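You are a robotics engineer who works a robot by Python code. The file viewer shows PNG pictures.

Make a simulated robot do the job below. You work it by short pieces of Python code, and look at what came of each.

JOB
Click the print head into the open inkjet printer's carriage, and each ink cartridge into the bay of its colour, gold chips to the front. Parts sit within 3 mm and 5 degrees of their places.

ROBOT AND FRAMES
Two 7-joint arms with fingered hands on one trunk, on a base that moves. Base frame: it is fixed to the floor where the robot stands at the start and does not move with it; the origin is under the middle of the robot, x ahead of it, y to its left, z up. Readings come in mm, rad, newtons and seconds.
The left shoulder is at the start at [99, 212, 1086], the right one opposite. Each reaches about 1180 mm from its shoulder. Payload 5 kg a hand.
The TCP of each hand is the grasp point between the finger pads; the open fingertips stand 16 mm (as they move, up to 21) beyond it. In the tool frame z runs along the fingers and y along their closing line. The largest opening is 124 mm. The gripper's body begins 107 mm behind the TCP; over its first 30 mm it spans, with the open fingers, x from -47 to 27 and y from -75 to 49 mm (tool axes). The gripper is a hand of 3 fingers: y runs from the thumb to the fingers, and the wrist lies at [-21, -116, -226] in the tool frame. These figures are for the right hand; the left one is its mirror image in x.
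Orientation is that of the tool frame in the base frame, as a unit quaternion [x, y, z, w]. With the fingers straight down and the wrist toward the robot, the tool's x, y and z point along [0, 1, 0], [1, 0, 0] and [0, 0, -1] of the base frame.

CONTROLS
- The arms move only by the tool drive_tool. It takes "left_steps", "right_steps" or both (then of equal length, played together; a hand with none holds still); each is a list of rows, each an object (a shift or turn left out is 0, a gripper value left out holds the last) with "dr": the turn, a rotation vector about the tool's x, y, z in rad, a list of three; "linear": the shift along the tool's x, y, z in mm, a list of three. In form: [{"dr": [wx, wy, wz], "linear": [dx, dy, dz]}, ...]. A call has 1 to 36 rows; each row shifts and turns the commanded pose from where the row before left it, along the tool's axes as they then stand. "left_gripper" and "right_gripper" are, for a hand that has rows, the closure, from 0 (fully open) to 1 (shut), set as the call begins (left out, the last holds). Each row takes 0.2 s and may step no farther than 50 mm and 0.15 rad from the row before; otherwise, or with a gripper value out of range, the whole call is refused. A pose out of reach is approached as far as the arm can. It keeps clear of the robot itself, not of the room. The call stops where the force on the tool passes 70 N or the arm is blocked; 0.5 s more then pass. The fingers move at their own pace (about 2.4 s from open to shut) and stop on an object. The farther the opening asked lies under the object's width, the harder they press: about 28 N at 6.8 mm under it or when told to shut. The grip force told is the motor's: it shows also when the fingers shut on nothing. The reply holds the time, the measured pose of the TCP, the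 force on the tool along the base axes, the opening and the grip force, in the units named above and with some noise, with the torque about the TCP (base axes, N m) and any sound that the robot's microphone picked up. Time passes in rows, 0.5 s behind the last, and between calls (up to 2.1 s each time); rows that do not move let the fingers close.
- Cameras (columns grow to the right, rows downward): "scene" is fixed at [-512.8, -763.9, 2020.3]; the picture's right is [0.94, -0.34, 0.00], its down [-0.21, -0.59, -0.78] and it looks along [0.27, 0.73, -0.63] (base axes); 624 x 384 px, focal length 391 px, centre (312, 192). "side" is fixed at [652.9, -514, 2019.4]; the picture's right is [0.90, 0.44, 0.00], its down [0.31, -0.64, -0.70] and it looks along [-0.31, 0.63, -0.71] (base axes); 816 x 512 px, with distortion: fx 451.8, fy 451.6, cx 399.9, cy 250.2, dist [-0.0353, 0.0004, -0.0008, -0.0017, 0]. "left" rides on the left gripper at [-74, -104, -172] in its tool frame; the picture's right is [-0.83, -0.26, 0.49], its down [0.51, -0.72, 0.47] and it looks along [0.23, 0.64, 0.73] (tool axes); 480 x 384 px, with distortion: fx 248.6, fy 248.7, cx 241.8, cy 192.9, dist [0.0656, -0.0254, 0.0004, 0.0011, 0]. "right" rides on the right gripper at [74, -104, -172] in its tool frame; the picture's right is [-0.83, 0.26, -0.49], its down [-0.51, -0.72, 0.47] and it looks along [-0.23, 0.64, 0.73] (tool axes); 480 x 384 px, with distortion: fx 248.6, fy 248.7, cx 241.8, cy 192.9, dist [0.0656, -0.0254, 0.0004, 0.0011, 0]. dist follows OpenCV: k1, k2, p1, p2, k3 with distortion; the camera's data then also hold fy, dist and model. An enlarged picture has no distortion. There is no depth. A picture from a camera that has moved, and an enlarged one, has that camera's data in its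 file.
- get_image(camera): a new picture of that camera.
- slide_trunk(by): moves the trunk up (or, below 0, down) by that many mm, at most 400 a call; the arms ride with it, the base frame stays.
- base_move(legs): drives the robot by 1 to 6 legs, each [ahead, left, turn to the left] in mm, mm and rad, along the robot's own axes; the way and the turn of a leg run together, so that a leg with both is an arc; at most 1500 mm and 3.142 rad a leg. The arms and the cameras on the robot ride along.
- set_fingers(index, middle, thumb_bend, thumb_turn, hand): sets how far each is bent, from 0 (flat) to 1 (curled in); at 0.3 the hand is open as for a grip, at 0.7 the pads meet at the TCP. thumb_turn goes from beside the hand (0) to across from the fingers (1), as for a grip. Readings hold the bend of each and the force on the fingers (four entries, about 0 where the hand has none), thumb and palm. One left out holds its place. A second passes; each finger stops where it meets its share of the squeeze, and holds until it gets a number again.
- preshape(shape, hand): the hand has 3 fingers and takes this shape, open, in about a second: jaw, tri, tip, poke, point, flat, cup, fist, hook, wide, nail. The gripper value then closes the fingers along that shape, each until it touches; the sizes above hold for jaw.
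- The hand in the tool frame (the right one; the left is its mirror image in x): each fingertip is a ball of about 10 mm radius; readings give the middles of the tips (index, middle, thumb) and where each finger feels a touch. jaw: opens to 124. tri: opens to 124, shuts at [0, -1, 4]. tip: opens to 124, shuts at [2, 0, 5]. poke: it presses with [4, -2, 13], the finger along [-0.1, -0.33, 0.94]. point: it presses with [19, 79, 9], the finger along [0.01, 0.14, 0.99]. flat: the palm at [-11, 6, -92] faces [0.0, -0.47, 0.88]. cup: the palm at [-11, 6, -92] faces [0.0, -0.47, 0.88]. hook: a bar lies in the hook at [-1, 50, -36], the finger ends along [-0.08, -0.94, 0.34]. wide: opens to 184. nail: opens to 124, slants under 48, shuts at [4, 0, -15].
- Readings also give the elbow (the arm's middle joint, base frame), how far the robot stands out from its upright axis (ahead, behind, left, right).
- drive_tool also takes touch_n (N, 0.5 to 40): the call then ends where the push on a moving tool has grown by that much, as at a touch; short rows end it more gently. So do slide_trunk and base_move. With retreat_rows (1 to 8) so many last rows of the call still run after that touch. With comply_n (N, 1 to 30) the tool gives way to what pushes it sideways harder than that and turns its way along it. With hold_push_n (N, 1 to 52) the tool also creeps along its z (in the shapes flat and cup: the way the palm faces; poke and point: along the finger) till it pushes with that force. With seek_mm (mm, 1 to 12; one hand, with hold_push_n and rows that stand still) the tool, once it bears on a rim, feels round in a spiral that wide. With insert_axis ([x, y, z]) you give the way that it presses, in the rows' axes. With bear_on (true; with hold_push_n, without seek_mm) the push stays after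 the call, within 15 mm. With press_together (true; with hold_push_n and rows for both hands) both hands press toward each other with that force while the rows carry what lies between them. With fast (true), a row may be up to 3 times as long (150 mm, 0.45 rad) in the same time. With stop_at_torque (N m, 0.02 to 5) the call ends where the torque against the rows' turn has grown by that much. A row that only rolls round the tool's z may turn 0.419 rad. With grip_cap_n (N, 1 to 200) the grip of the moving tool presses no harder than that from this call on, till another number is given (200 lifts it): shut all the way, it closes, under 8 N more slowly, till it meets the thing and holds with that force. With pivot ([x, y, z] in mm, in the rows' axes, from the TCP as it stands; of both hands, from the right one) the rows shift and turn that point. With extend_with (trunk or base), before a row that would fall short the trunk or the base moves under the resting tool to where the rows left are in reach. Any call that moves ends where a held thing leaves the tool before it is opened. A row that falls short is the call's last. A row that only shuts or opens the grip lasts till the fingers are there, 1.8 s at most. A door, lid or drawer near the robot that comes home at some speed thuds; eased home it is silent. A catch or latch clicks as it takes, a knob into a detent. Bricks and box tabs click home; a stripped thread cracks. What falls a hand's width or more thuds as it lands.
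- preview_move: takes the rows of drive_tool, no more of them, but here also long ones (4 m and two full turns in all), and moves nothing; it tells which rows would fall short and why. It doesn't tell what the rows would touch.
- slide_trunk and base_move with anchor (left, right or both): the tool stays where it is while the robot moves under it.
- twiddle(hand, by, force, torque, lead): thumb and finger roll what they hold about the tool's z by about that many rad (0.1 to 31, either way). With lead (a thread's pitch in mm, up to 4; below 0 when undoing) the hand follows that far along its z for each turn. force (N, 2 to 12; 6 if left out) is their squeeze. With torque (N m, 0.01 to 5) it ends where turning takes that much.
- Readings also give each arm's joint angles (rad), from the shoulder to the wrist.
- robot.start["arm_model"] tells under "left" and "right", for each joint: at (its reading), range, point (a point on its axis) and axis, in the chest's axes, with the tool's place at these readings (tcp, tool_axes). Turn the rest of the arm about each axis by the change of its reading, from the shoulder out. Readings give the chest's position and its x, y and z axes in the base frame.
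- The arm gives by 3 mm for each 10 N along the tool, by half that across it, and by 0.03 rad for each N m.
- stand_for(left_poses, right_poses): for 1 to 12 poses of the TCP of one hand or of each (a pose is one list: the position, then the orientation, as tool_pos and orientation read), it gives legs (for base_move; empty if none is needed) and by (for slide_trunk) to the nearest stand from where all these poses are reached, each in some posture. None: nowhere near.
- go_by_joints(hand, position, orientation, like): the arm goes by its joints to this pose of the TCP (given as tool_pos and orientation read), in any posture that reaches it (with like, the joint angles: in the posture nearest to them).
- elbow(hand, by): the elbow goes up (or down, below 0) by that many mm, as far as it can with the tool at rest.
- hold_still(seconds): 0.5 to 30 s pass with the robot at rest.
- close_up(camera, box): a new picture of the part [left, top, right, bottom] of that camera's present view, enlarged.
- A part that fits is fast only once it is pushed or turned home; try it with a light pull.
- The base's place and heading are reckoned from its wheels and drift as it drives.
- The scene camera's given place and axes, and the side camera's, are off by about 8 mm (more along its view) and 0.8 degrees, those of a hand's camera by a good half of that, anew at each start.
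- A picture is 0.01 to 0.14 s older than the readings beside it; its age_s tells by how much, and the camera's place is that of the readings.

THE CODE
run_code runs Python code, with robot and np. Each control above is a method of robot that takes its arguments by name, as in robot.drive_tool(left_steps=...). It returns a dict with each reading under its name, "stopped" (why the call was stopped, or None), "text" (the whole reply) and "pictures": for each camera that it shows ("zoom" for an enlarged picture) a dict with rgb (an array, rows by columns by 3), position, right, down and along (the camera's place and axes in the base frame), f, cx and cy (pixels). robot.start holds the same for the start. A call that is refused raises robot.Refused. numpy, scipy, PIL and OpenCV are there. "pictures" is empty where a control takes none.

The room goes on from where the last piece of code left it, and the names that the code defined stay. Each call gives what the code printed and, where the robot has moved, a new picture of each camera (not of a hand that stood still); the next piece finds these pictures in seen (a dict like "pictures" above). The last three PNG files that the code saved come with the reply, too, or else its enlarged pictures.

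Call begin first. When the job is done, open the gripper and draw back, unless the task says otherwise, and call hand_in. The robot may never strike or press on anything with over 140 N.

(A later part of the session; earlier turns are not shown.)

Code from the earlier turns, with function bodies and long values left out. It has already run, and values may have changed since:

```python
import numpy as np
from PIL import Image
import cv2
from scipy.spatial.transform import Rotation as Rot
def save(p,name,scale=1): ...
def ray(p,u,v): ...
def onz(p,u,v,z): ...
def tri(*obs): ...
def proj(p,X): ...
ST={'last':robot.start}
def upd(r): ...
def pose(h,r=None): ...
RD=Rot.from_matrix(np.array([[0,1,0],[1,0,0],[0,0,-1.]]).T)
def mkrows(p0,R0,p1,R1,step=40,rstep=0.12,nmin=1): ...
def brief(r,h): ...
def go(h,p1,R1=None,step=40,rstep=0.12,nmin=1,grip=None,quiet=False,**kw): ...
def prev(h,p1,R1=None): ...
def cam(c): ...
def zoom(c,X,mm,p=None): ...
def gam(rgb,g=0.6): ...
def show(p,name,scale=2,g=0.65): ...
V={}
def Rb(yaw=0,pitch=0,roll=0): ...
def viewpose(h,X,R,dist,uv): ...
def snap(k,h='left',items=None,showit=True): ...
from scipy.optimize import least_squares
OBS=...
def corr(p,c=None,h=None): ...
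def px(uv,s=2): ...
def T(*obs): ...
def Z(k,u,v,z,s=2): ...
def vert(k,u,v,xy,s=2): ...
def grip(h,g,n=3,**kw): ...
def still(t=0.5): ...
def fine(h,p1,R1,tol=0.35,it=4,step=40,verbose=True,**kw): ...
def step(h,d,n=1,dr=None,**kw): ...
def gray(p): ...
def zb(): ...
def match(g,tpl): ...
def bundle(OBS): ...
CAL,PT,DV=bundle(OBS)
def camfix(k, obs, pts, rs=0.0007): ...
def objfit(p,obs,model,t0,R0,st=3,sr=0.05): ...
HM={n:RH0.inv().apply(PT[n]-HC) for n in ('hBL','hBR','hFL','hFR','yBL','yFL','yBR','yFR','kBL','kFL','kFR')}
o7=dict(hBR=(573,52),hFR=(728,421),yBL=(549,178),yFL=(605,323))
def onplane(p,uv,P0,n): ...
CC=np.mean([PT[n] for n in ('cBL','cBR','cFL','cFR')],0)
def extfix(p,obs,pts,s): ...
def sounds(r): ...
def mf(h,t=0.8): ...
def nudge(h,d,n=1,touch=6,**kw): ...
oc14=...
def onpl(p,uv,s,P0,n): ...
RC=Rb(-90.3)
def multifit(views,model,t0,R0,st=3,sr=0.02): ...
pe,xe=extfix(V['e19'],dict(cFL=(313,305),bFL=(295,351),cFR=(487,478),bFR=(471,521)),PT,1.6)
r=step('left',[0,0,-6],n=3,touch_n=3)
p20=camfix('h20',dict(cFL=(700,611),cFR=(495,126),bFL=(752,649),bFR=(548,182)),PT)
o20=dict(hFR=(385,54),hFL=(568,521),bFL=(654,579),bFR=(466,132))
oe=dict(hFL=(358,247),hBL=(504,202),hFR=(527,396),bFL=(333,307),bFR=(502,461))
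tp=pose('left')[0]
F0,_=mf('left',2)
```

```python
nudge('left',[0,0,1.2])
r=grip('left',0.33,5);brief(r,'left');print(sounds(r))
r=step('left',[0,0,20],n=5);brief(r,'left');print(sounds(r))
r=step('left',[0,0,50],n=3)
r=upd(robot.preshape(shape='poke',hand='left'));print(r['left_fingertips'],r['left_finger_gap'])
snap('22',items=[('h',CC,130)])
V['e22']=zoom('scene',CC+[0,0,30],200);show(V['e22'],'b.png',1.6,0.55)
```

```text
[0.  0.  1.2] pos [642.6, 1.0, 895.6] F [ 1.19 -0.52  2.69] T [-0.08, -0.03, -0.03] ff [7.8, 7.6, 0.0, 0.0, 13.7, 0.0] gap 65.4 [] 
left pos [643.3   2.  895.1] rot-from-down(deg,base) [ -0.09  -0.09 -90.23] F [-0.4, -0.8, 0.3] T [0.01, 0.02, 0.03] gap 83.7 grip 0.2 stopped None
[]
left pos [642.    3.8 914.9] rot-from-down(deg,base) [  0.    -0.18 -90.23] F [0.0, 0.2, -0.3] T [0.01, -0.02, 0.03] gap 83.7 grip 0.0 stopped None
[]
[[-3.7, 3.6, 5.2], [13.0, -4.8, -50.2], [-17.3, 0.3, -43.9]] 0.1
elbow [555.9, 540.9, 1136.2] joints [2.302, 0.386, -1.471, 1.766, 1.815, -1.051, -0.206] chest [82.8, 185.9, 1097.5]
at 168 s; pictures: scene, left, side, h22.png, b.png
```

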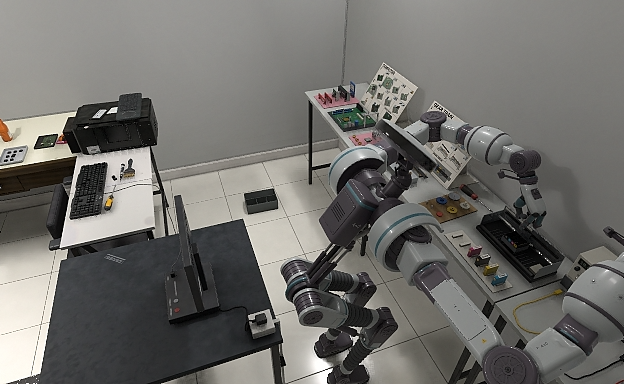

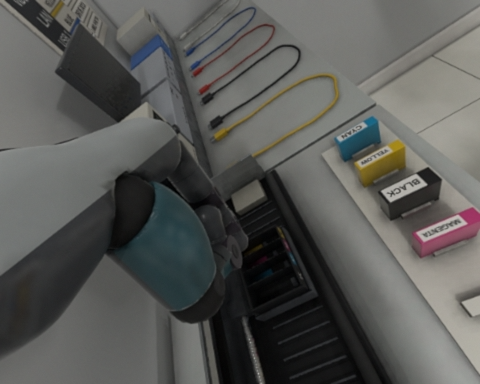

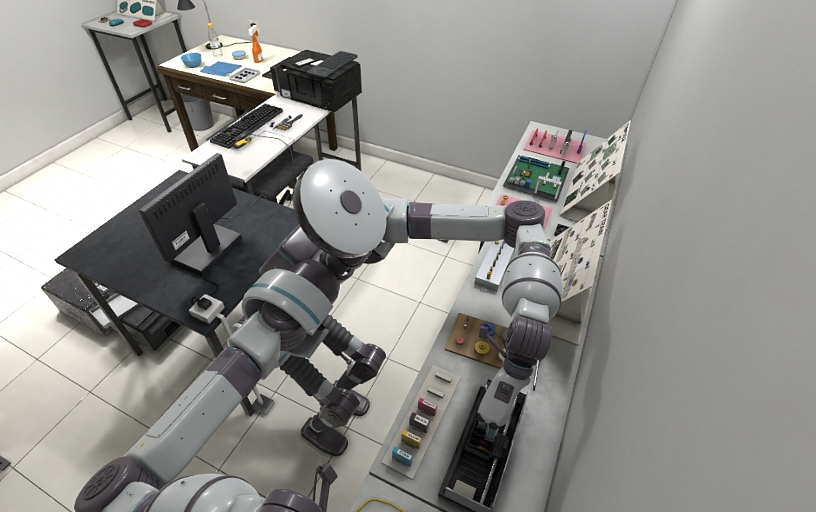

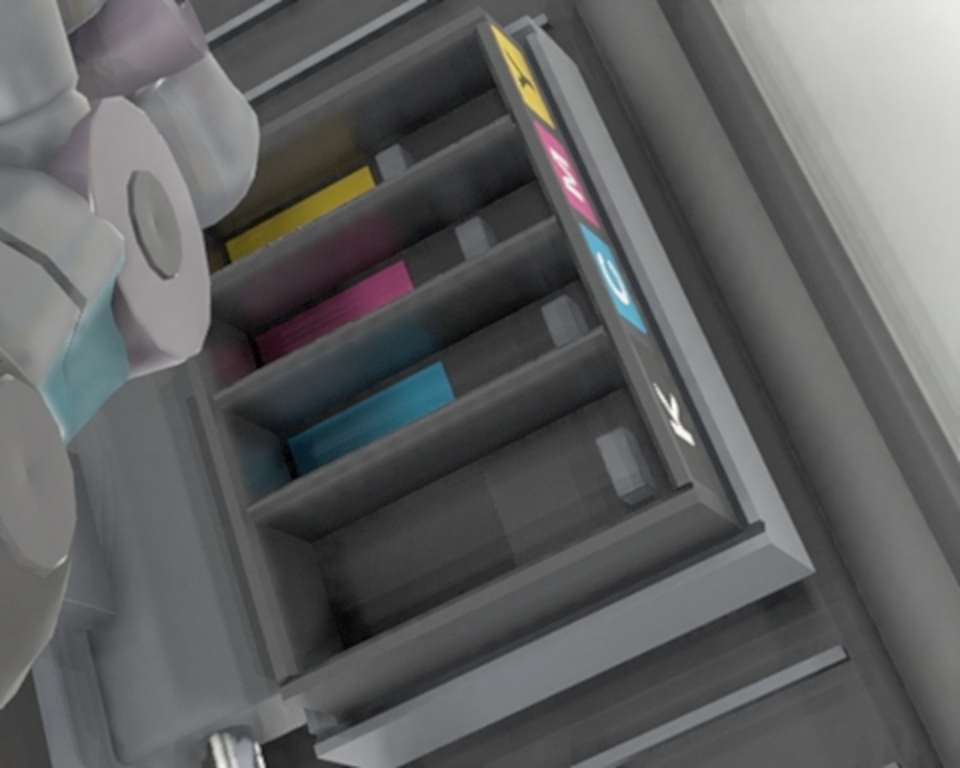

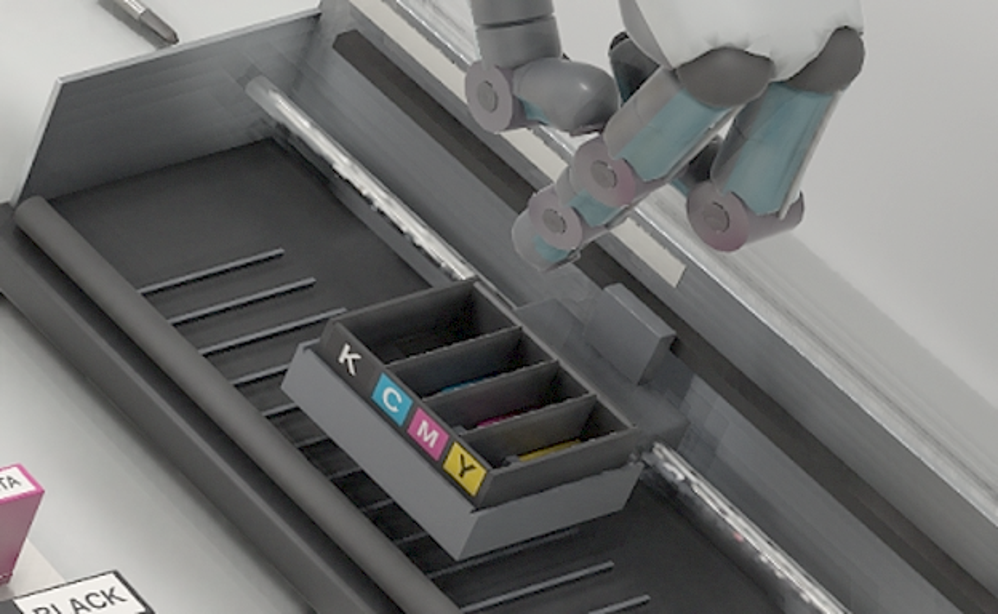

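```python
p22=camfix('h22',dict(cFL=(768,539),cBL=(317,757),cFR=(530,14),bFL=(815,573)),PT)
t22,R22=multifit([(p22,dict(hFR=(483,9),hFL=(697,497),hBL=(281,698)),2,0.6)],HM,CC+[0,0,13],Rot.identity(),st=1.5)
r=go('left',[647,9.8,920],RC,step=10)
r=step('left',[0,0,-22],n=11,touch_n=3);brief(r,'left')
for i in range(10):
    f,st=nudge('left',[0,0,-1.5],touch=15)
    if f[2]>22 or sounds(ST['last']):break
```

```text
h22 camfix [ 1.1   1.9  -0.98] [-0.02  0.   -0.02] res 1.9
obj [643.98   1.33 893.69] rot [ 1.19 -0.41 -0.47] res 0.2 sd [0.19 0.24 0.54] [0.45 0.53 0.16]
left pos [646.5   8.7 919.7] rot-from-down(deg,base) [  0.18   0.18 -90.69] F [-0.9, 0.6, -0.4] T [0.0, 0.0, -0.01] gap 0.1 grip 0.1 stopped None
left pos [645.6   9.5 907.4] rot-from-down(deg,base) [  0.09   0.09 -90.69] F [0.2, -0.5, 0.5] T [0.0, -0.02, -0.02] gap 0.1 grip 0.1 stopped stopped in row 9 (left hand): the force on the tool changed by as much as was asked; the commanded pose now lies on the row's line, as far along as the tool got
[ 0.   0.  -1.5] pos [643.8, 8.5, 907.1] F [ 1.1  -1.49  2.59] T [0.03, 0.03, 0.01] ff [2.7, 0.1, 0.1, 0.0, 0.1, 0.0] gap 0.1 [] 
[ 0.   0.  -1.5] pos [644.2, 9.7, 906.8] F [ 1.45 -2.04  3.68] T [-0.01, -0.01, 0.0] ff [3.8, 0.0, 0.0, 0.0, 0.0, 0.1] gap 0.1 [] 
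[ 0.   0.  -1.5] pos [644.6, 9.4, 906.7] F [ 1.42 -3.15  5.46] T [-0.02, 0.03, -0.01] ff [6.2, 0.0, 0.1, 0.0, 0.0, 0.1] gap 0.1 ['heard: snap'] 
[ 0.   0.  -1.5] pos [644.1, 10.4, 905.1] F [ 0.37 -2.04  9.04] T [-0.02, 0.04, 0.0] ff [9.8, 0.0, 0.1, 0.0, 0.0, 0.0] gap 0.1 [] 
[ 0.   0.  -1.5] pos [645.0, 9.9, 906.7] F [ 1.33  0.41 13.6 ] T [-0.04, 0.05, -0.02] ff [15.5, 0.1, 0.0, 0.0, 0.0, 0.0] gap 0.1 [] 
[ 0.   0.  -1.5] pos [643.5, 10.5, 905.5] F [-0.41  1.32 17.3 ] T [-0.05, 0.14, -0.04] ff [19.0, 0.1, 0.0, 0.0, 0.1, 0.0] gap 0.1 [] 
[ 0.   0.  -1.5] pos [643.4, 10.8, 905.5] F [ 1.17  1.72 19.69] T [0.02, 0.08, 0.0] ff [21.6, 0.0, 0.0, 0.0, 0.1, 0.1] gap 0.1 [] 
[ 0.   0.  -1.5] pos [643.5, 10.8, 905.5] F [-0.22  2.7  21.37] T [-0.08, 0.16, -0.07] ff [23.2, 0.0, 0.0, 0.0, 0.0, 0.1] gap 0.1 [] 
[ 0.   0.  -1.5] pos [643.4, 10.7, 905.3] F [-0.06  3.14 24.8 ] T [-0.07, 0.17, -0.05] ff [29.0, 0.0, 0.0, 0.0, 0.0, 0.0] gap 0.1 []
at 185 s; pictures: scene, left, side
```

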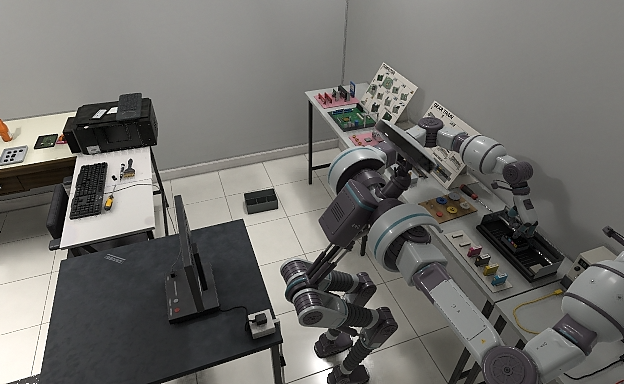

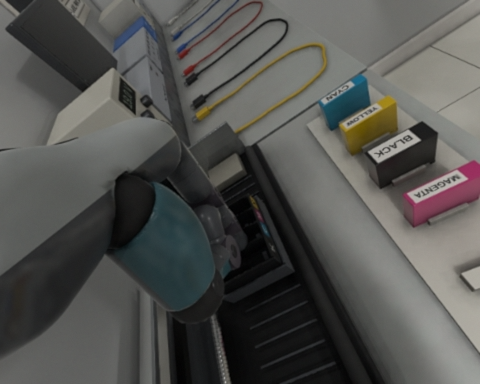

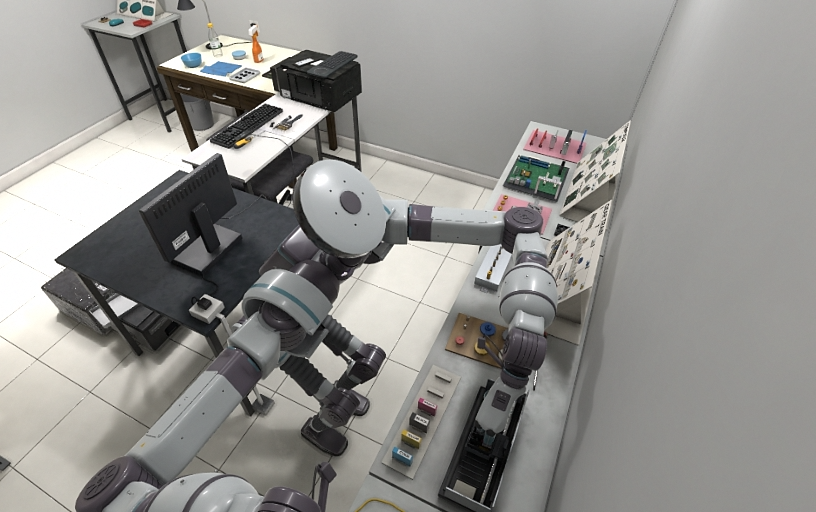

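```python
r=step('left',[0,0,20],n=5);brief(r,'left');print(sounds(r))
r=step('left',[0,0,60],n=3)
go('left',[590,70,975],Rb(-20))
upd(robot.preshape(shape='tip',hand='left'));r=grip('left',0.42,4);print(r['left_fingertips'],r['left_finger_gap'])
snap('23',items=[('h',CC+[0,0,5],130)])
go('left',[640,50,965],Rb(0,12))
snap('24',items=[('h',CC+[0,0,5],130)])
```

```text
left pos [643.8  11.4 912.6] rot-from-down(deg,base) [  0.27   0.27 -90.69] F [0.9, 2.4, 0.3] T [0.05, 0.03, -0.04] gap 0.1 grip 0.2 stopped None
[]
left pos [592.1  70.9 975.5] rot-from-down(deg,base) [ -0.33   0.16 -19.95] F [0.6, -1.1, 0.5] T [0.01, 0.01, 0.0] gap 0.1 grip 0.0 stopped None
[[-0.6, 45.9, 4.7], [13.6, -4.8, -57.0], [-0.1, -47.2, 3.8]] 72.3
elbow [519.2, 573.0, 1236.6] joints [2.564, 0.452, -1.634, 2.187, 1.246, -1.358, 1.47] chest [84.1, 184.5, 1094.7]
left pos [639.4  49.2 966.2] rot-from-down(deg,base) [ 0.24 12.09  0.41] F [-0.4, -0.1, -0.3] T [-0.01, -0.01, 0.03] gap 72.2 grip 0.2 stopped None
elbow [539.6, 512.3, 1237.6] joints [2.55, 0.318, -1.658, 1.916, 1.45, -1.499, 1.614] chest [82.7, 185.6, 1096.3]
at 196 s; pictures: scene, left, side, h23.png, h24.png
```

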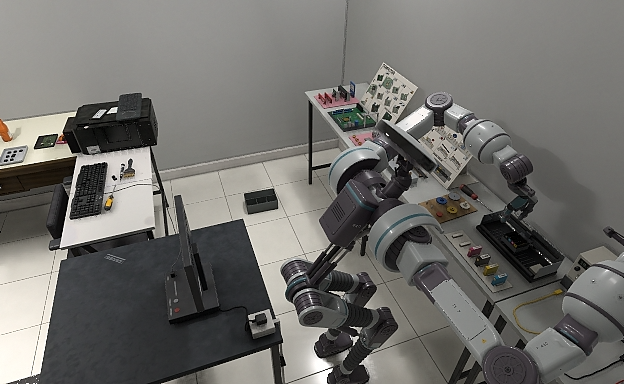

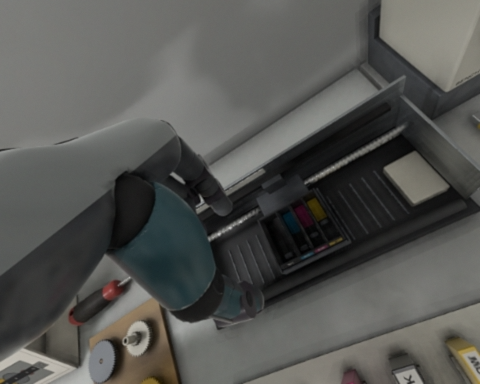

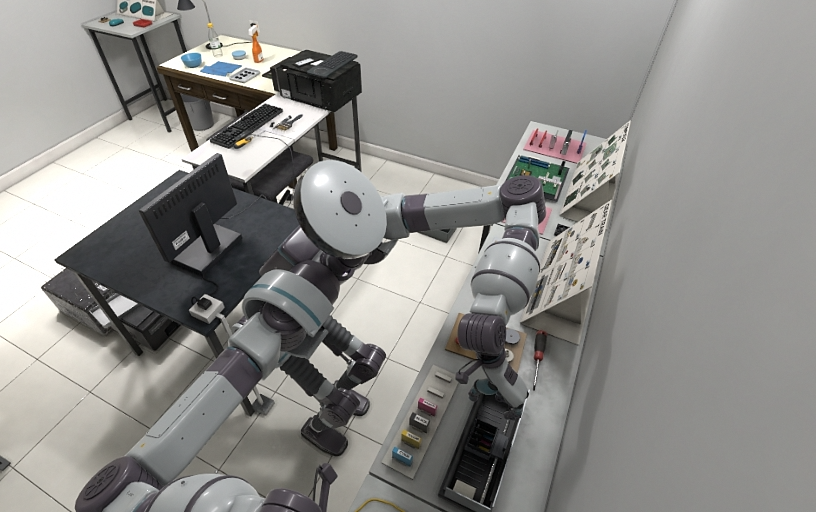

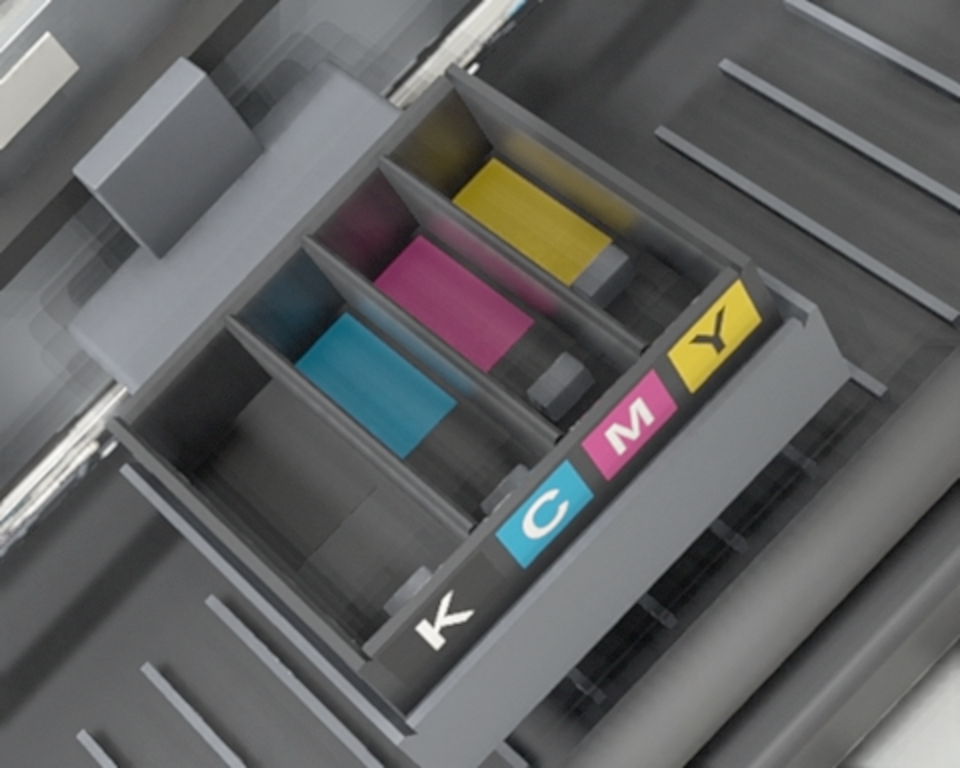

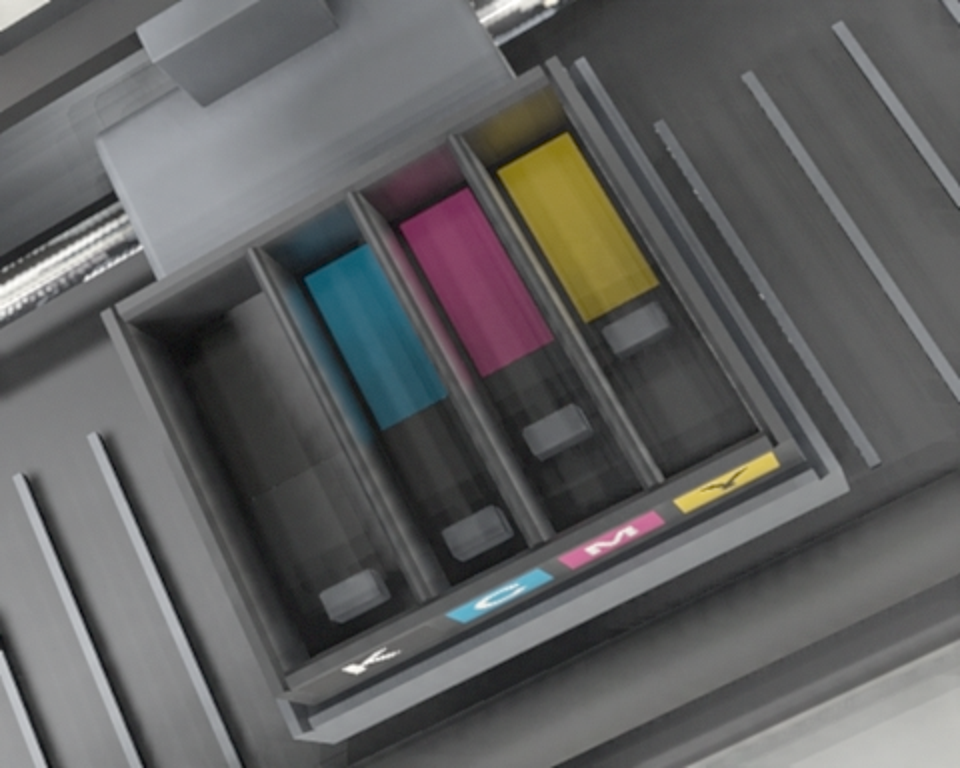

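```python
OBS['c14']=oc14
OBS['h23']=dict(nBL=(107,421),nBR=(453,63),nFR=(752,257),nFL=(365,665),dKC=(229,318),dCM=(303,238),dMY=(380,157),
 YBL=(452,201),YBR=(495,157),YFR=(613,239),YFL=(569,286),MBL=(373,282),MBR=(420,236),MFR=(535,321),MFL=(487,372),CBL=(296,363),CFR=(457,403),CFL=(404,458),
 LY1=(667,354),LY2=(740,279),LY3=(763,320),LY4=(693,394),LM1=(582,444),LM2=(654,369),LM3=(678,404),LM4=(609,479),LC1=(495,535),LC2=(567,460),LC3=(594,494),LC4=(524,569),
 cFL=(398,744),cFR=(815,305),bFR=(851,366),cBL=(121,470),tab=(161,257))
OBS['h24']=dict(nBL=(101,313),nBR=(556,56),nFR=(789,437),nFL=(283,699),dKC=(249,250),dCM=(350,193),dMY=(450,137),
 YBL=(498,172),YBR=(566,132),YFR=(659,285),YFL=(587,322),MBL=(401,227),MBR=(467,188),MFR=(555,340),MFL=(483,377),CBL=(305,278),CFR=(449,396),CFL=(381,431),
 LY1=(673,502),LY2=(771,451),LY3=(780,464),LY4=(685,514),LM1=(559,560),LM2=(654,511),LM3=(665,522),LM4=(572,571),LC1=(445,615),LC2=(541,568),LC3=(553,579),LC4=(463,625),
 cBR=(583,57),cFR=(840,474),bFR=(849,490),cFL=(295,735),bFL=(331,745),tab=(205,106))
OBS['h22']=dict(cFL=(768,539),cBL=(317,757),cFR=(530,14),bFL=(815,573))
OBS['h20']=dict(cFL=(700,611),cFR=(495,126),bFL=(752,649),bFR=(548,182))
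OBS['h19']=dict(cFL=(716,644),cFR=(514,158),bFL=(766,678),bFR=(563,210))
OBS['h11']=dict(cBR=(507,130),cFR=(716,594),bFR=(773,640))
OBS['h7']=o7
CAL,PT,DV=bundle(OBS)
for n,X in PT.items():print(n,X.round(1),end='; ')
NC=np.mean([PT[n] for n in ('nBL','nBR','nFL','nFR')],0);CC=np.mean([PT[n] for n in ('cBL','cBR','cFL','cFR')],0);print('\n',NC,CC)
```

```text
cal {'left': array([ 4.48,  0.06, -2.88,  0.11,  0.48,  0.26]), 'right': array([ 0.,  0., -0., -0.,  0.,  0.])} sd [1.07 0.95 1.5 ] [0.11 0.09 0.11] pt sd [0.44 0.41 1.85]
rms px 0.7688785589186641 worst [(2.6, ('h24', 'YFL')), (2.9, ('h23', 'YFL')), (3.1, ('h23', 'YBL')), (3.4, ('h23', 'bFR'))]
per view {'1': [0.34, 0.97, 0.84, -0.04, -0.01, -0.04], '11': [-0.18, -0.86, -0.13, 0.02, 0.0, -0.01], '14': [0.67, -1.09, -0.6, 0.02, 0.03, 0.02], '19': [0.07, -0.99, -1.11, 0.02, -0.0, -0.02], '2': [-0.18, 0.11, 1.37, 0.02, 0.02, 0.07], '20': [0.01, 0.14, 0.18, 0.0, 0.0, -0.0], '22': [-0.04, 1.42, 0.08, -0.02, -0.01, -0.01], '23': [0.49, 0.31, -0.34, -0.02, -0.05, -0.0], '24': [0.33, -0.47, 0.05, 0.01, 0.03, -0.01], '3': [-0.53, 0.33, -0.58, 0.01, 0.0, 0.01], '4': [0.17, 0.19, 0.01, -0.05, -0.01, -0.03], '5': [-0.38, -0.49, 0.29, 0.03, 0.01, 0.04], '6': [0.29, 0.46, -0.75, -0.01, -0.0, -0.01], '7': [-1.19, 0.03, 0.82, -0.01, -0.01, -0.0]}
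CBL [669.   11.  878.6]; CFL [644.1  11.5 878.2]; CFR [643.8   0.8 878.4]; LC1 [615.3  12.8 894.3]; LC2 [615.3  -0.6 894. ]; LC3 [614.9  -0.4 884.2]; LC4 [615.   12.9 883.9]; LM1 [615.   -3.2 894.6]; LM2 [615.  -16.3 894.3]; LM3 [614.9 -16.4 884.3]; LM4 [614.7  -3.1 884.4]; LY1 [614.9 -18.8 894.7]; LY2 [615.1 -32.1 894.1]; LY3 [615.2 -32.2 882.8]; LY4 [614.9 -18.9 883.2]; MBL [667.9  -5.1 880.2]; MBR [669.3 -15.4 877.4]; MFL [643.6  -4.9 879. ]; MFR [644.  -15.4 877.9]; YBL [667.4 -21.1 881.2]; YBR [669.1 -31.4 877.7]; YFL [643.  -21.1 880.2]; YFR [643.7 -31.1 878.3]; bFL [612.1  40.6 862.2]; bFR [611.6 -38.1 862.2]; cBL [676.   40.1 882.7]; cBR [676.2 -38.5 881.7]; cFL [612.1  40.3 882.1]; cFR [611.4 -38.  882. ]; dCM [670.8  -2.1 894.9]; dKC [670.6  13.7 895.1]; dMY [670.3 -17.8 895.7]; hBL [514.4 153.1 861.5]; hBR [511.7  81.5 861.6]; hFL [456.9 155.1 861.9]; hFR [454.3  83.5 861.2]; iBL [676.8  37.9 864.2]; iBR [672.5 -35.1 868.3]; kBL [509.7 127.7 844.4]; kFL [484.9 128.8 843. ]; kFR [484.4 117.9 844.8]; mlBL [504.7  37.8 866.6]; mlFL [468.6  39.  866.3]; mlFR [468.2  29.  866.2]; nBL [672.9  36.4 896.5]; nBR [673.1 -35.3 894.8]; nFL [614.8  36.  896.5]; nFR [615.3 -34.8 895.5]; oBL [649.9  17.6 867.9]; oBR [649.7 -15.7 867.9]; tBL [531.1 171.6 822.3]; tFL [441.5 174.6 822. ]; tab [699.5  12.3 882.3]; yBL [508.5  96.3 844.4]; yBR [508.1  85.4 843.8]; yFL [483.6  97.2 843.3]; yFR [483.2  86.3 843.7]; 
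 [644.02661718   0.57066529 895.82535271] [643.92532563   0.98275431 882.12761917]
at 196 s; pictures: none, as the robot has not moved
```

```python
def pv(k): return corr(V[k],CAL['left']+DV.get(k[1:],np.zeros(6)))
TOP=866.3;CP={}
for nm,k,pts in [('M','m5',[(142,275),(209,245),(343,594),(262,624)]),('K','m5',[(407,157),(516,109),(697,456),(570,505)]),('Y','y5',[(276,300),(348,267),(562,582),(474,616)]),('C','y5',[(585,163),(666,126),(938,437),(843,477)])]:
    Q=np.array([onz(pv(k),*px(uv),TOP) for uv in pts]);a=Q[0]+Q[1]-Q[2]-Q[3];CP[nm]=Q.mean(0)
    print(nm,CP[nm].round(1),'yaw',np.degrees(np.arctan2(a[1],a[0])).round(2),'L',(np.linalg.norm(a)/2).round(1),'W',(np.linalg.norm(Q[0]+Q[3]-Q[1]-Q[2])/2).round(1))
BAY={'K':24.45,'C':5.8,'M':-10.0,'Y':-25.75};WID={'K':18.2,'C':12.4,'M':12.4,'Y':12.4}
RP=Rb(-2.1)
def approach(nm,k):
    c=CP[nm]
    go('left',[c[0]+0.5,c[1],960],RP,step=30,quiet=True)
    go('left',[c[0]+0.5,c[1],895],RP,step=15,quiet=True)
    r=still();p=pose('left')[0]
    e=np.array([c[0]+0.5,c[1],861.5])-p;e[:2]*=0.6
    r=step('left',e,n=8,touch_n=2.5);brief(r,'left');print(r['left_fingertips'])
    snap(k,items=[('h',c+[0,0,-15],110)])
    V['e'+k]=zoom('scene',c+[0,0,0],150);show(V['e'+k],'b.png',1.6,0.55)
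approach('K','25')
```

```text
M [481.2  33.3 866.3] yaw -2.06 L 51.5 W 12.5
K [479.6 -16.6 866.3] yaw -1.95 L 51.2 W 18.2
Y [477.9 -66.5 866.3] yaw -1.91 L 51.4 W 12.3
C [ 476.2 -116.4  866.3] yaw -1.9 L 51.3 W 12.4
left pos [479.1 -15.3 861.8] rot-from-down(deg,base) [-0.16  0.16 -1.78] F [-0.3, 1.0, -0.3] T [-0.01, 0.02, 0.02] gap 72.2 grip 0.0 stopped None
[[-0.6, 45.9, 4.7], [13.6, -4.8, -57.0], [-0.1, -47.2, 3.8]]
elbow [553.5, 381.1, 1231.3] joints [2.534, 0.047, -1.778, 2.236, 1.178, -1.581, 2.197] chest [82.5, 185.0, 1095.9]
at 202 s; pictures: scene, left, side, h25.png, b.png
```

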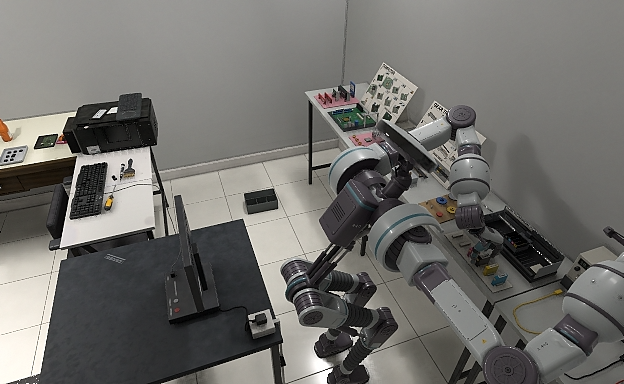

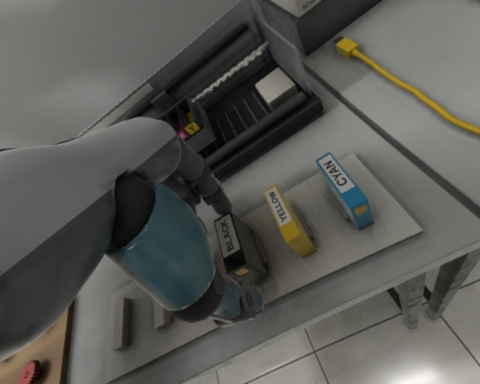

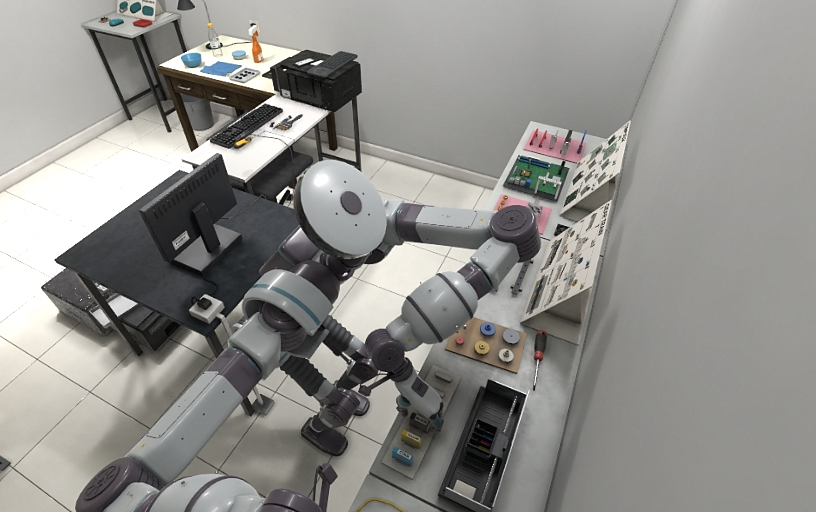

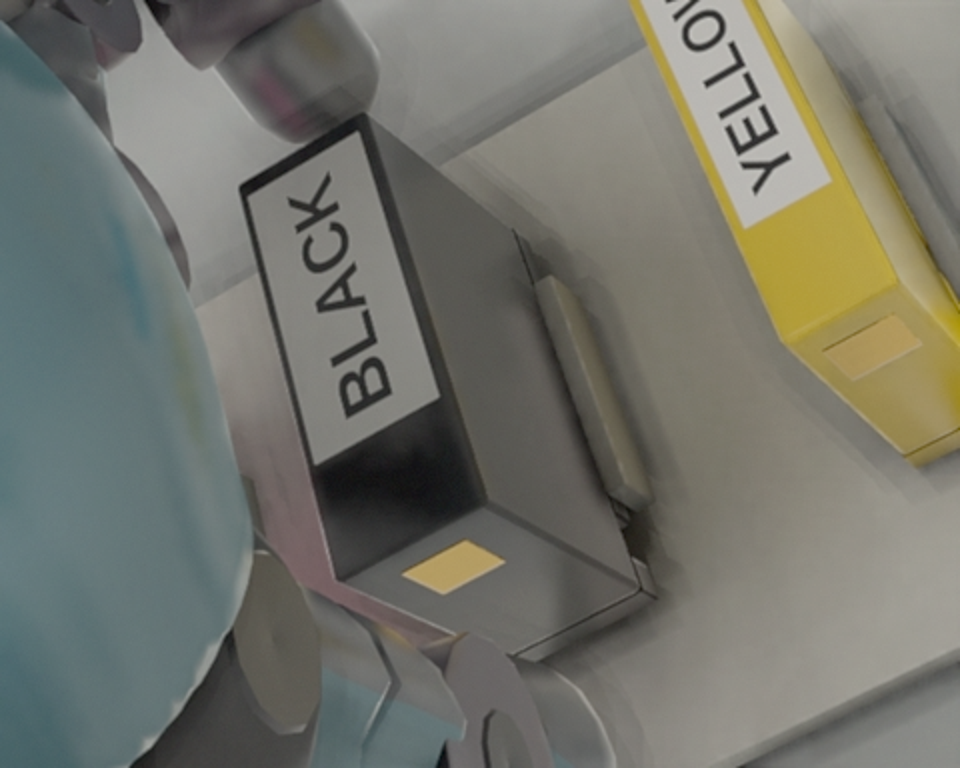

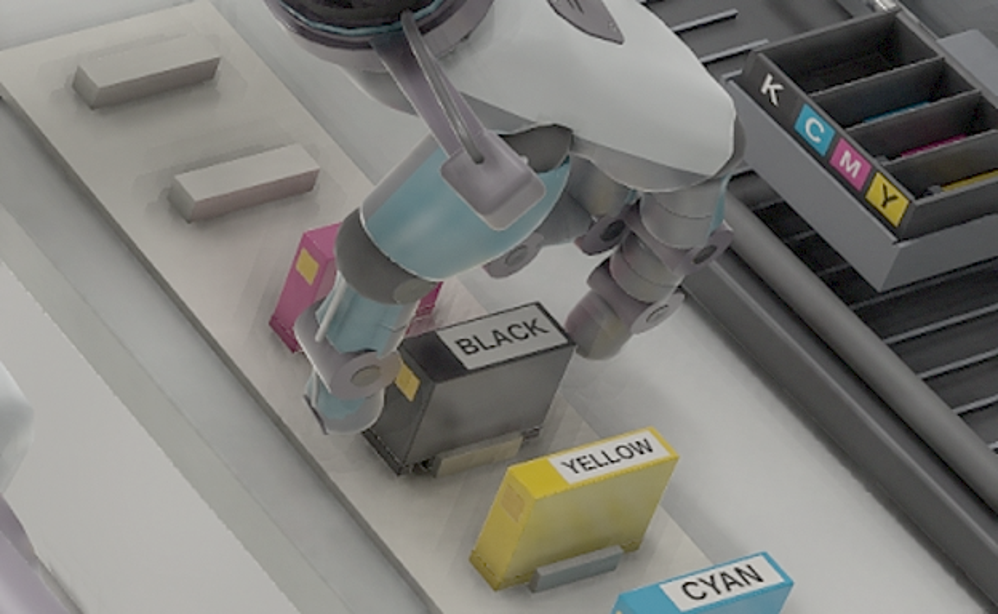

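```python
ms=[];Rs=[]
for k,p in V.items():
    if k[0]=='f' and 'tool' in p:
        tp,tR=p['tool'];ms.append(tR.inv().apply(p['position']-tp));A=np.array([p['right'],p['down'],p['along']]).T;Rs.append(tR.inv()*Rot.from_matrix(A))
MP=np.mean(ms,0);MR=Rot.concatenate(Rs).mean();print(MP.round(2),np.std(ms,0).round(2),len(ms),np.degrees([(MR.inv()*x).magnitude() for x in Rs]).round(2))
MP=np.array([-74,-104,-172.])*0.5+MP*0.5
def toolcam(k):
    # the picture's camera in a frame with base axes and the TCP as origin (free of position-reading noise)
    p=dict(V[k]);A=Rot.from_matrix(np.array([p['right'],p['down'],p['along']]).T);tR=A*MR.inv()
    p['position']=tR.apply(MP);return corr(p,CAL['left']),tR
def cmodel(nm):
    w=WID[nm]/2;L=25.65
    return {k:np.array(v,float) for k,v in dict(tBL=(L,w,0),tBR=(L,-w,0),tFR=(-L,-w,0),tFL=(-L,w,0)).items()}
CMOD={nm:cmodel(nm) for nm in 'KCMY'}
def learn(nm,k,top,front={},side={},lab={}):
    p,tR=toolcam(k);tp=V[k]['tool'][0];M=CMOD[nm];R0=Rot.from_euler('z',-1.95,degrees=True)
    zc=TOP-0.5*(tp[2]+V[k]['position'][2]-tR.apply(MP)[2])
    def res(x): return np.r_[np.concatenate([(proj(p,x+R0.apply(M[n]))-px(uv))/0.6 for n,uv in top.items()]),(x[2]-zc)/0.6]
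    s=least_squares(res,[0,0,zc]);t=s.x;print('centre-TCP',t.round(2),'zc',round(zc,2),'res',np.abs(s.fun).max().round(1))
    for d,P0,n in ((front,[-25.65,0,0],[1,0,0]),(side,[0,-WID[nm]/2,0],[0,1,0]),(lab,[0,0,0],[0,0,1])):
        for nme,uv in d.items():
            M[nme]=R0.inv().apply(onplane(p,uv,t+R0.apply(P0),R0.apply(n))-t);print(nme,M[nme].round(1),end='; ')
    return t
t=learn('K','h25',dict(tBL=(238,187),tBR=(366,112),tFR=(488,504),tFL=(336,580)),
  front=dict(uFR=(641,588),wFR=(657,598),g1=(402,574),g2=(466,541),g3=(505,562),g4=(442,594)),side=dict(uBR=(514,229)),lab=dict(lBL=(247,198),lBR=(358,131),lFR=(440,398),lFL=(315,466)))
```

```text
[ -73.79 -104.42 -170.98] [0.98 1.08 0.87] 24 [0.12 0.12 0.1  0.28 0.21 0.15 0.15 0.25 0.08 0.1  0.14 0.13 0.15 0.19 0.14 0.13 0.14 0.16 0.17 0.06 0.19 0.1  0.12 0.15]
centre-TCP [ 0.68 -2.21  5.19] zc 4.87 res 1.8
uFR [-25.6  -9.4 -37.2]; wFR [-25.7  -9.3 -42. ]; g1 [-25.6   4.4  -5.3]; g2 [-25.6  -3.5  -5.5]; g3 [-25.6  -3.5 -14.3]; g4 [-25.7   4.5 -14.1]; uBR [ 26.4  -9.1 -38.6]; lBL [23.6  8.6  0. ]; lBR [23.7 -7.6  0. ]; lFR [-12.7  -7.7   0. ]; lFL [-12.6   8.4   0. ];
at 202 s; pictures: none, as the robot has not moved
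```

```python
from PIL import ImageDraw
def overlay(k,p,pts=(),circ=(),lines=(),name='o.png',s=2,g=0.6):
    im=Image.fromarray(gam(V[k]['rgb'],g));im=im.resize((int(im.width*s),int(im.height*s)),Image.BICUBIC);d=ImageDraw.Draw(im)
    f=lambda X:tuple((proj(p,X)+0.5)*s-0.5)
    for X in pts:
        u,v=f(X);d.line([u-4,v,u+4,v],fill='red');d.line([u,v-4,u,v+4],fill='red')
    for X,r in circ:
        n=X-p['position'];n/=np.linalg.norm(n);a=np.cross(n,[0,0,1]);a/=np.linalg.norm(a);b=np.cross(n,a)
        d.line([f(X+r*(a*np.cos(t)+b*np.sin(t))) for t in np.linspace(0,2*np.pi,40)],fill='lime')
    for A,B in lines:d.line([f(A),f(B)],fill='lime')
    im.save(name)
p,tR=toolcam('h25')
tips=[tR.apply(x) for x in ([-0.4,46.0,5],[0,-47.2,3.6])]
R0=Rot.from_euler('z',-1.95,degrees=True)
overlay('h25',p,pts=tips+[t+R0.apply(v) for v in CMOD['K'].values()],circ=[(x,10) for x in tips])
```

```text
at 202 s; pictures: o.png
```

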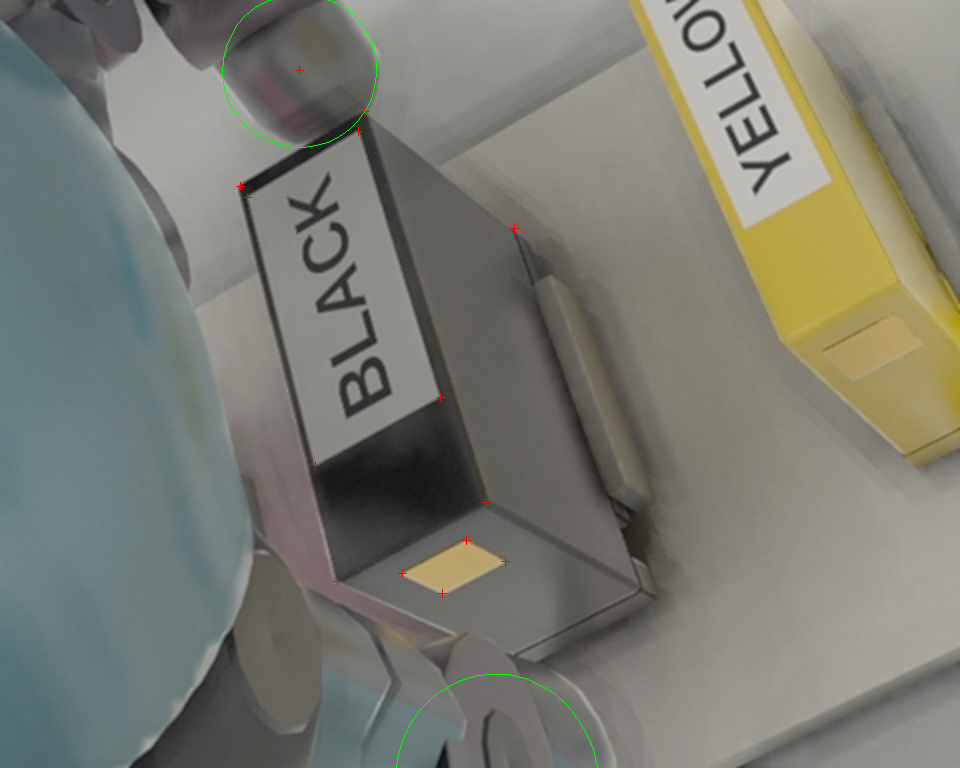

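```python
def rect(p,c,half=(32,16),res=0.2,R0=Rot.identity()):
    # top view of the horizontal plane through c
    xs=np.arange(-half[0],half[0],res);ys=np.arange(-half[1],half[1],res)
    G=np.stack(np.meshgrid(xs,ys,indexing='ij'),-1);P=np.array(c)+R0.apply(np.c_[G.reshape(-1,2),np.zeros(G.size//2)])
    d=P-p['position'];z=d@p['along'];u=p['cx']+p['f']*(d@p['right'])/z;v=p['cy']+p['f']*(d@p['down'])/z
    return cv2.remap(p['rgb'],u.reshape(G.shape[:2]).astype(np.float32),v.reshape(G.shape[:2]).astype(np.float32),cv2.INTER_LINEAR,borderMode=cv2.BORDER_REPLICATE)
def g32(a): return cv2.cvtColor(a,cv2.COLOR_RGB2GRAY).astype(np.float32)
def track(nm,k0,t0,k1,z1=None):
    p0,_=toolcam(k0);p1,_=toolcam(k1);w=WID[nm]/2
    a=g32(rect(p0,t0,(24,w-0.4)));c=np.array([t0[0],t0[1],t0[2] if z1 is None else z1])
    b=g32(rect(p1,c,(32,w-0.4+8)));m=match(b,a)-np.array(b.shape[::-1])/2
    return c+np.array([m[1],m[0],0])*0.2
def centre(nm,k0,t0,kk):
    t=t0;goal=np.array([-0.7,-0.25])
    for i in range(4):
        e=t[:2]-goal
        if abs(e[0])<0.9 and abs(e[1])<0.6:break
        step('left',[e[0],e[1],0],n=2);snap(kk,items=[('h',CP[nm]+[0,0,-15],110)],showit=False)
        t=track(nm,k0,t0,'h'+kk);print('now',t.round(2))
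    return t
def pick(nm,k,cap=12):
    r=grip('left',1.0,1,grip_cap_n=cap);r=grip('left',1.0,4);brief(r,'left');print(r['left_fingertips'],r['left_touch'],r['left_finger forces'])
    r=step('left',[0,0,16],n=6);brief(r,'left')
    r=step('left',[0,0,84],n=5);brief(r,'left')
    snap(k,items=[('h',pose('left')[0]+[0,0,-12],110)])
    V['e'+k]=zoom('scene',pose('left')[0]+[0,0,-10],150);show(V['e'+k],'b.png',1.6,0.55)
tK=t
t=centre('K','h25',tK,'26')
pick('K','27')
print(track('K','h25',tK,'h27'))
```

```text
elbow [555.5, 383.7, 1232.4] joints [2.532, 0.047, -1.778, 2.225, 1.175, -1.578, 2.189] chest [82.5, 185.1, 1095.9]
now [-3.21  0.25  5.19]
elbow [555.5, 383.7, 1232.4] joints [2.532, 0.045, -1.777, 2.231, 1.176, -1.581, 2.192] chest [82.5, 185.0, 1095.9]
now [-0.88 -0.62  5.19]
left pos [479.2 -15.2 861.4] rot-from-down(deg,base) [-0.24  0.08 -1.78] F [-0.5, 0.1, -0.4] T [0.0, -0.03, 0.02] gap 44.5 grip 12.5 stopped None
[[-1.3, 31.2, 4.3], [12.8, -2.3, -71.5], [-0.1, -35.4, 4.2]] [[-1.2, 24.3, 5.4], None, [0.0, -27.7, 3.5]] [11.9, 0.0, 0.1, 0.0, 11.8, 0.1]
left pos [479.8 -15.7 876.6] rot-from-down(deg,base) [-0.24  0.08 -1.78] F [0.4, -0.6, -0.5] T [0.01, -0.04, 0.03] gap 44.5 grip 12.5 stopped None
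left pos [478.8 -16.1 964.3] rot-from-down(deg,base) [-0.24  0.08 -1.78] F [-0.1, -0.3, -0.7] T [0.01, 0.01, 0.01] gap 44.5 grip 12.1 stopped None
elbow [534.2, 405.3, 1285.2] joints [2.635, 0.096, -1.616, 2.203, 1.353, -1.627, 2.084] chest [83.2, 185.4, 1096.9]
[-0.43483475 -0.83444613  5.18880013]
at 212 s; pictures: scene, left, side, h27.png, b.png
```

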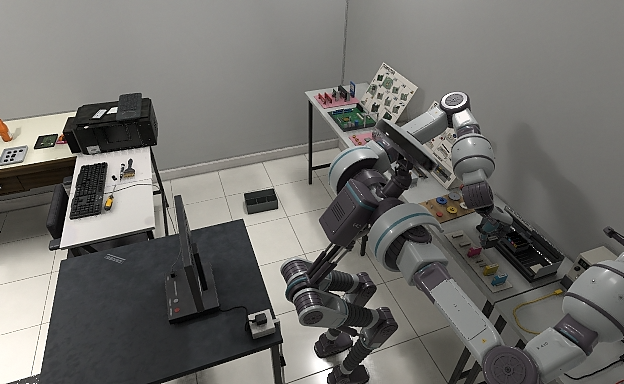

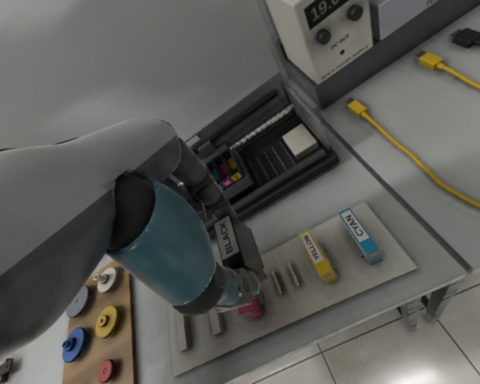

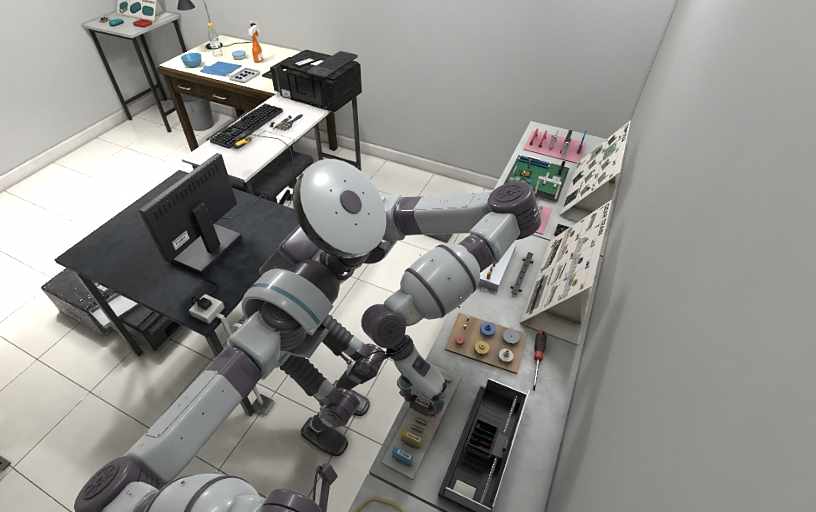

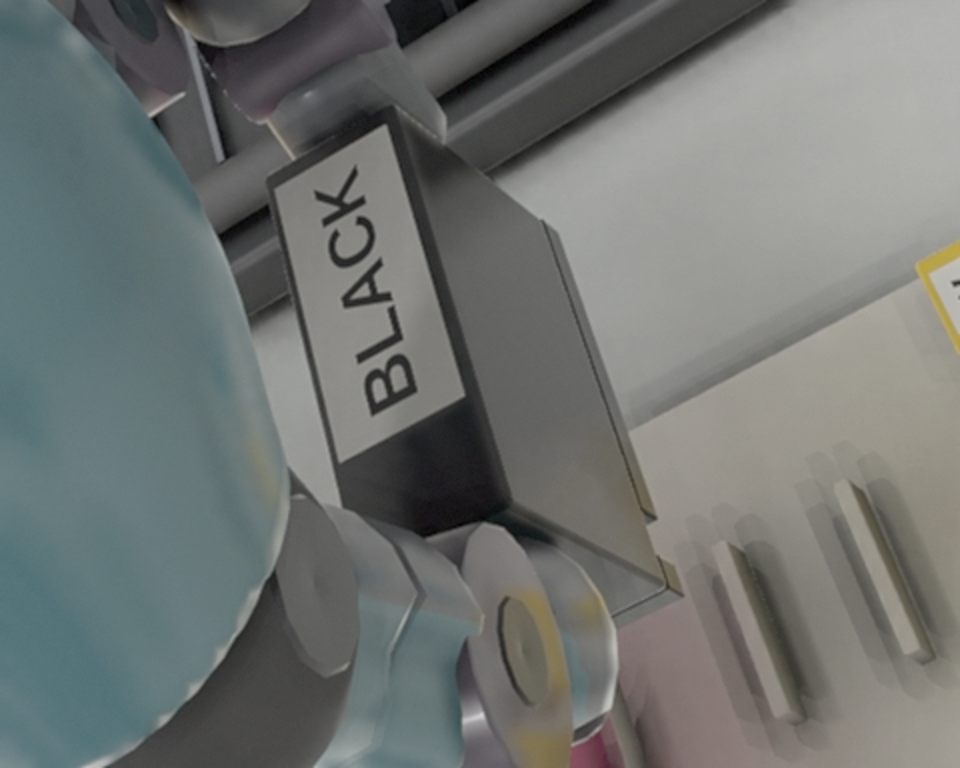

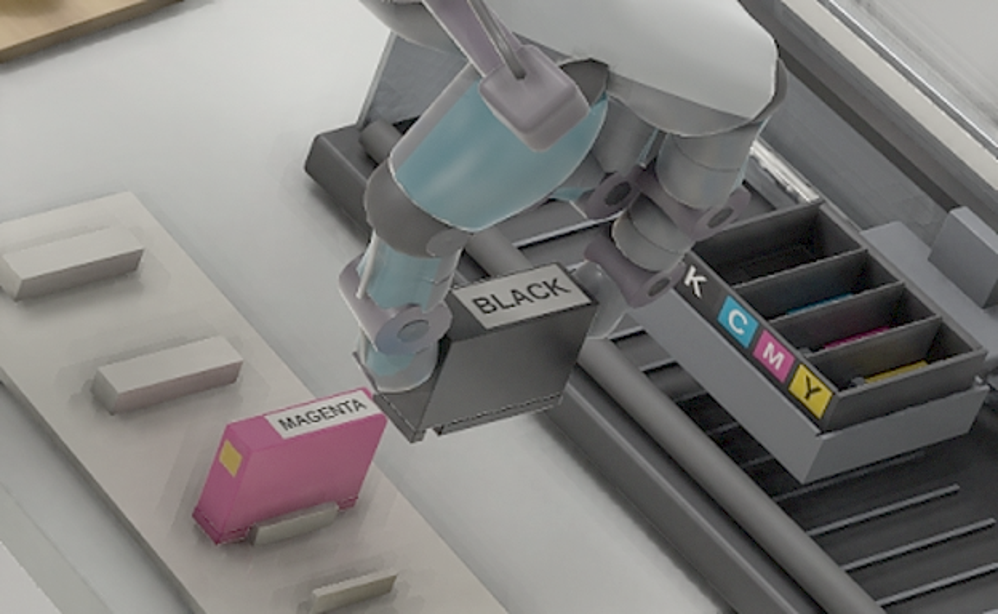

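```python
def inhand(nm,k,obs,t0):
    p,tR=toolcam(k)
    def res(x):
        R=Rot.from_rotvec(x[3:])*Rot.from_euler('z',-1.95,degrees=True)
        return np.r_[np.concatenate([(proj(p,x[:3]+R.apply(CMOD[nm][n]))-px(uv))/0.6 for n,uv in obs.items()]),(x[2]-t0[2])/0.5,x[3:]/0.04]
    s=least_squares(res,np.r_[t0,0,0,0],loss='soft_l1',f_scale=2,x_scale=[1,1,1,.01,.01,.01]);R=Rot.from_rotvec(s.x[3:])*Rot.from_euler('z',-1.95,degrees=True)
    print('in hand',s.x[:3].round(2),'rot',np.degrees(R.as_rotvec()).round(2),'res',np.abs(s.fun).max().round(1))
    return tR.inv().apply(s.x[:3]),tR.inv()*R
IH={}
IH['K']=inhand('K','h27',dict(tBL=(266,177),tBR=(394,104),tFR=(511,505),lBL=(273,188),lBR=(386,124),lFR=(465,396),lFL=(340,463),uFR=(666,587),wFR=(684,595),uBR=(541,219)),tK)
RB=Rot.from_euler('z',-0.2,degrees=True)
def baypos(nm): return np.array([NC[0],BAY[nm],NC[2]])
def above(nm,k,clear=7):
    tl,Rl=IH[nm];Rt=RB*Rl.inv();print('tool rot',np.degrees((Rt*RD.inv()).as_rotvec()).round(2))
    tgt=baypos(nm)+[0,0,44+clear]-Rt.apply(tl)
    p=pose('left')[0]
    go('left',[p[0],p[1],985],quiet=True)
    go('left',[tgt[0],tgt[1],985],Rt,step=20,quiet=True)
    still();e=tgt-pose('left')[0];e[:2]*=0.6
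    r=step('left',e,n=6,touch_n=3);brief(r,'left')
    look(nm,k)
def look(nm,k):
    snap(k,items=[('h',baypos(nm)+[0,-8,20],125)])
    V['s'+k]=zoom('side',baypos(nm)+[0,0,10],110);show(V['s'+k],'a.png',1.3,0.55)
    V['e'+k]=zoom('scene',baypos(nm)+[0,-10,10],130);show(V['e'+k],'b.png',1.6,0.55)
above('K','28')
```

```text
in hand [-0.62 -0.98  5.53] rot [ 0.25 -0.41 -2.69] res 1.5
tool rot [-0.45  0.45  0.59]
left pos [645.5  24.9 940.8] rot-from-down(deg,base) [0.08 0.24 0.49] F [-0.2, -0.4, -0.6] T [0.03, -0.01, -0.02] gap 44.8 grip 12.0 stopped None
elbow [545.3, 481.1, 1244.8] joints [2.56, 0.257, -1.735, 1.993, 1.223, -1.484, 1.789] chest [82.7, 186.2, 1096.7]
at 218 s; pictures: scene, left, side, h28.png, a.png, b.png
```

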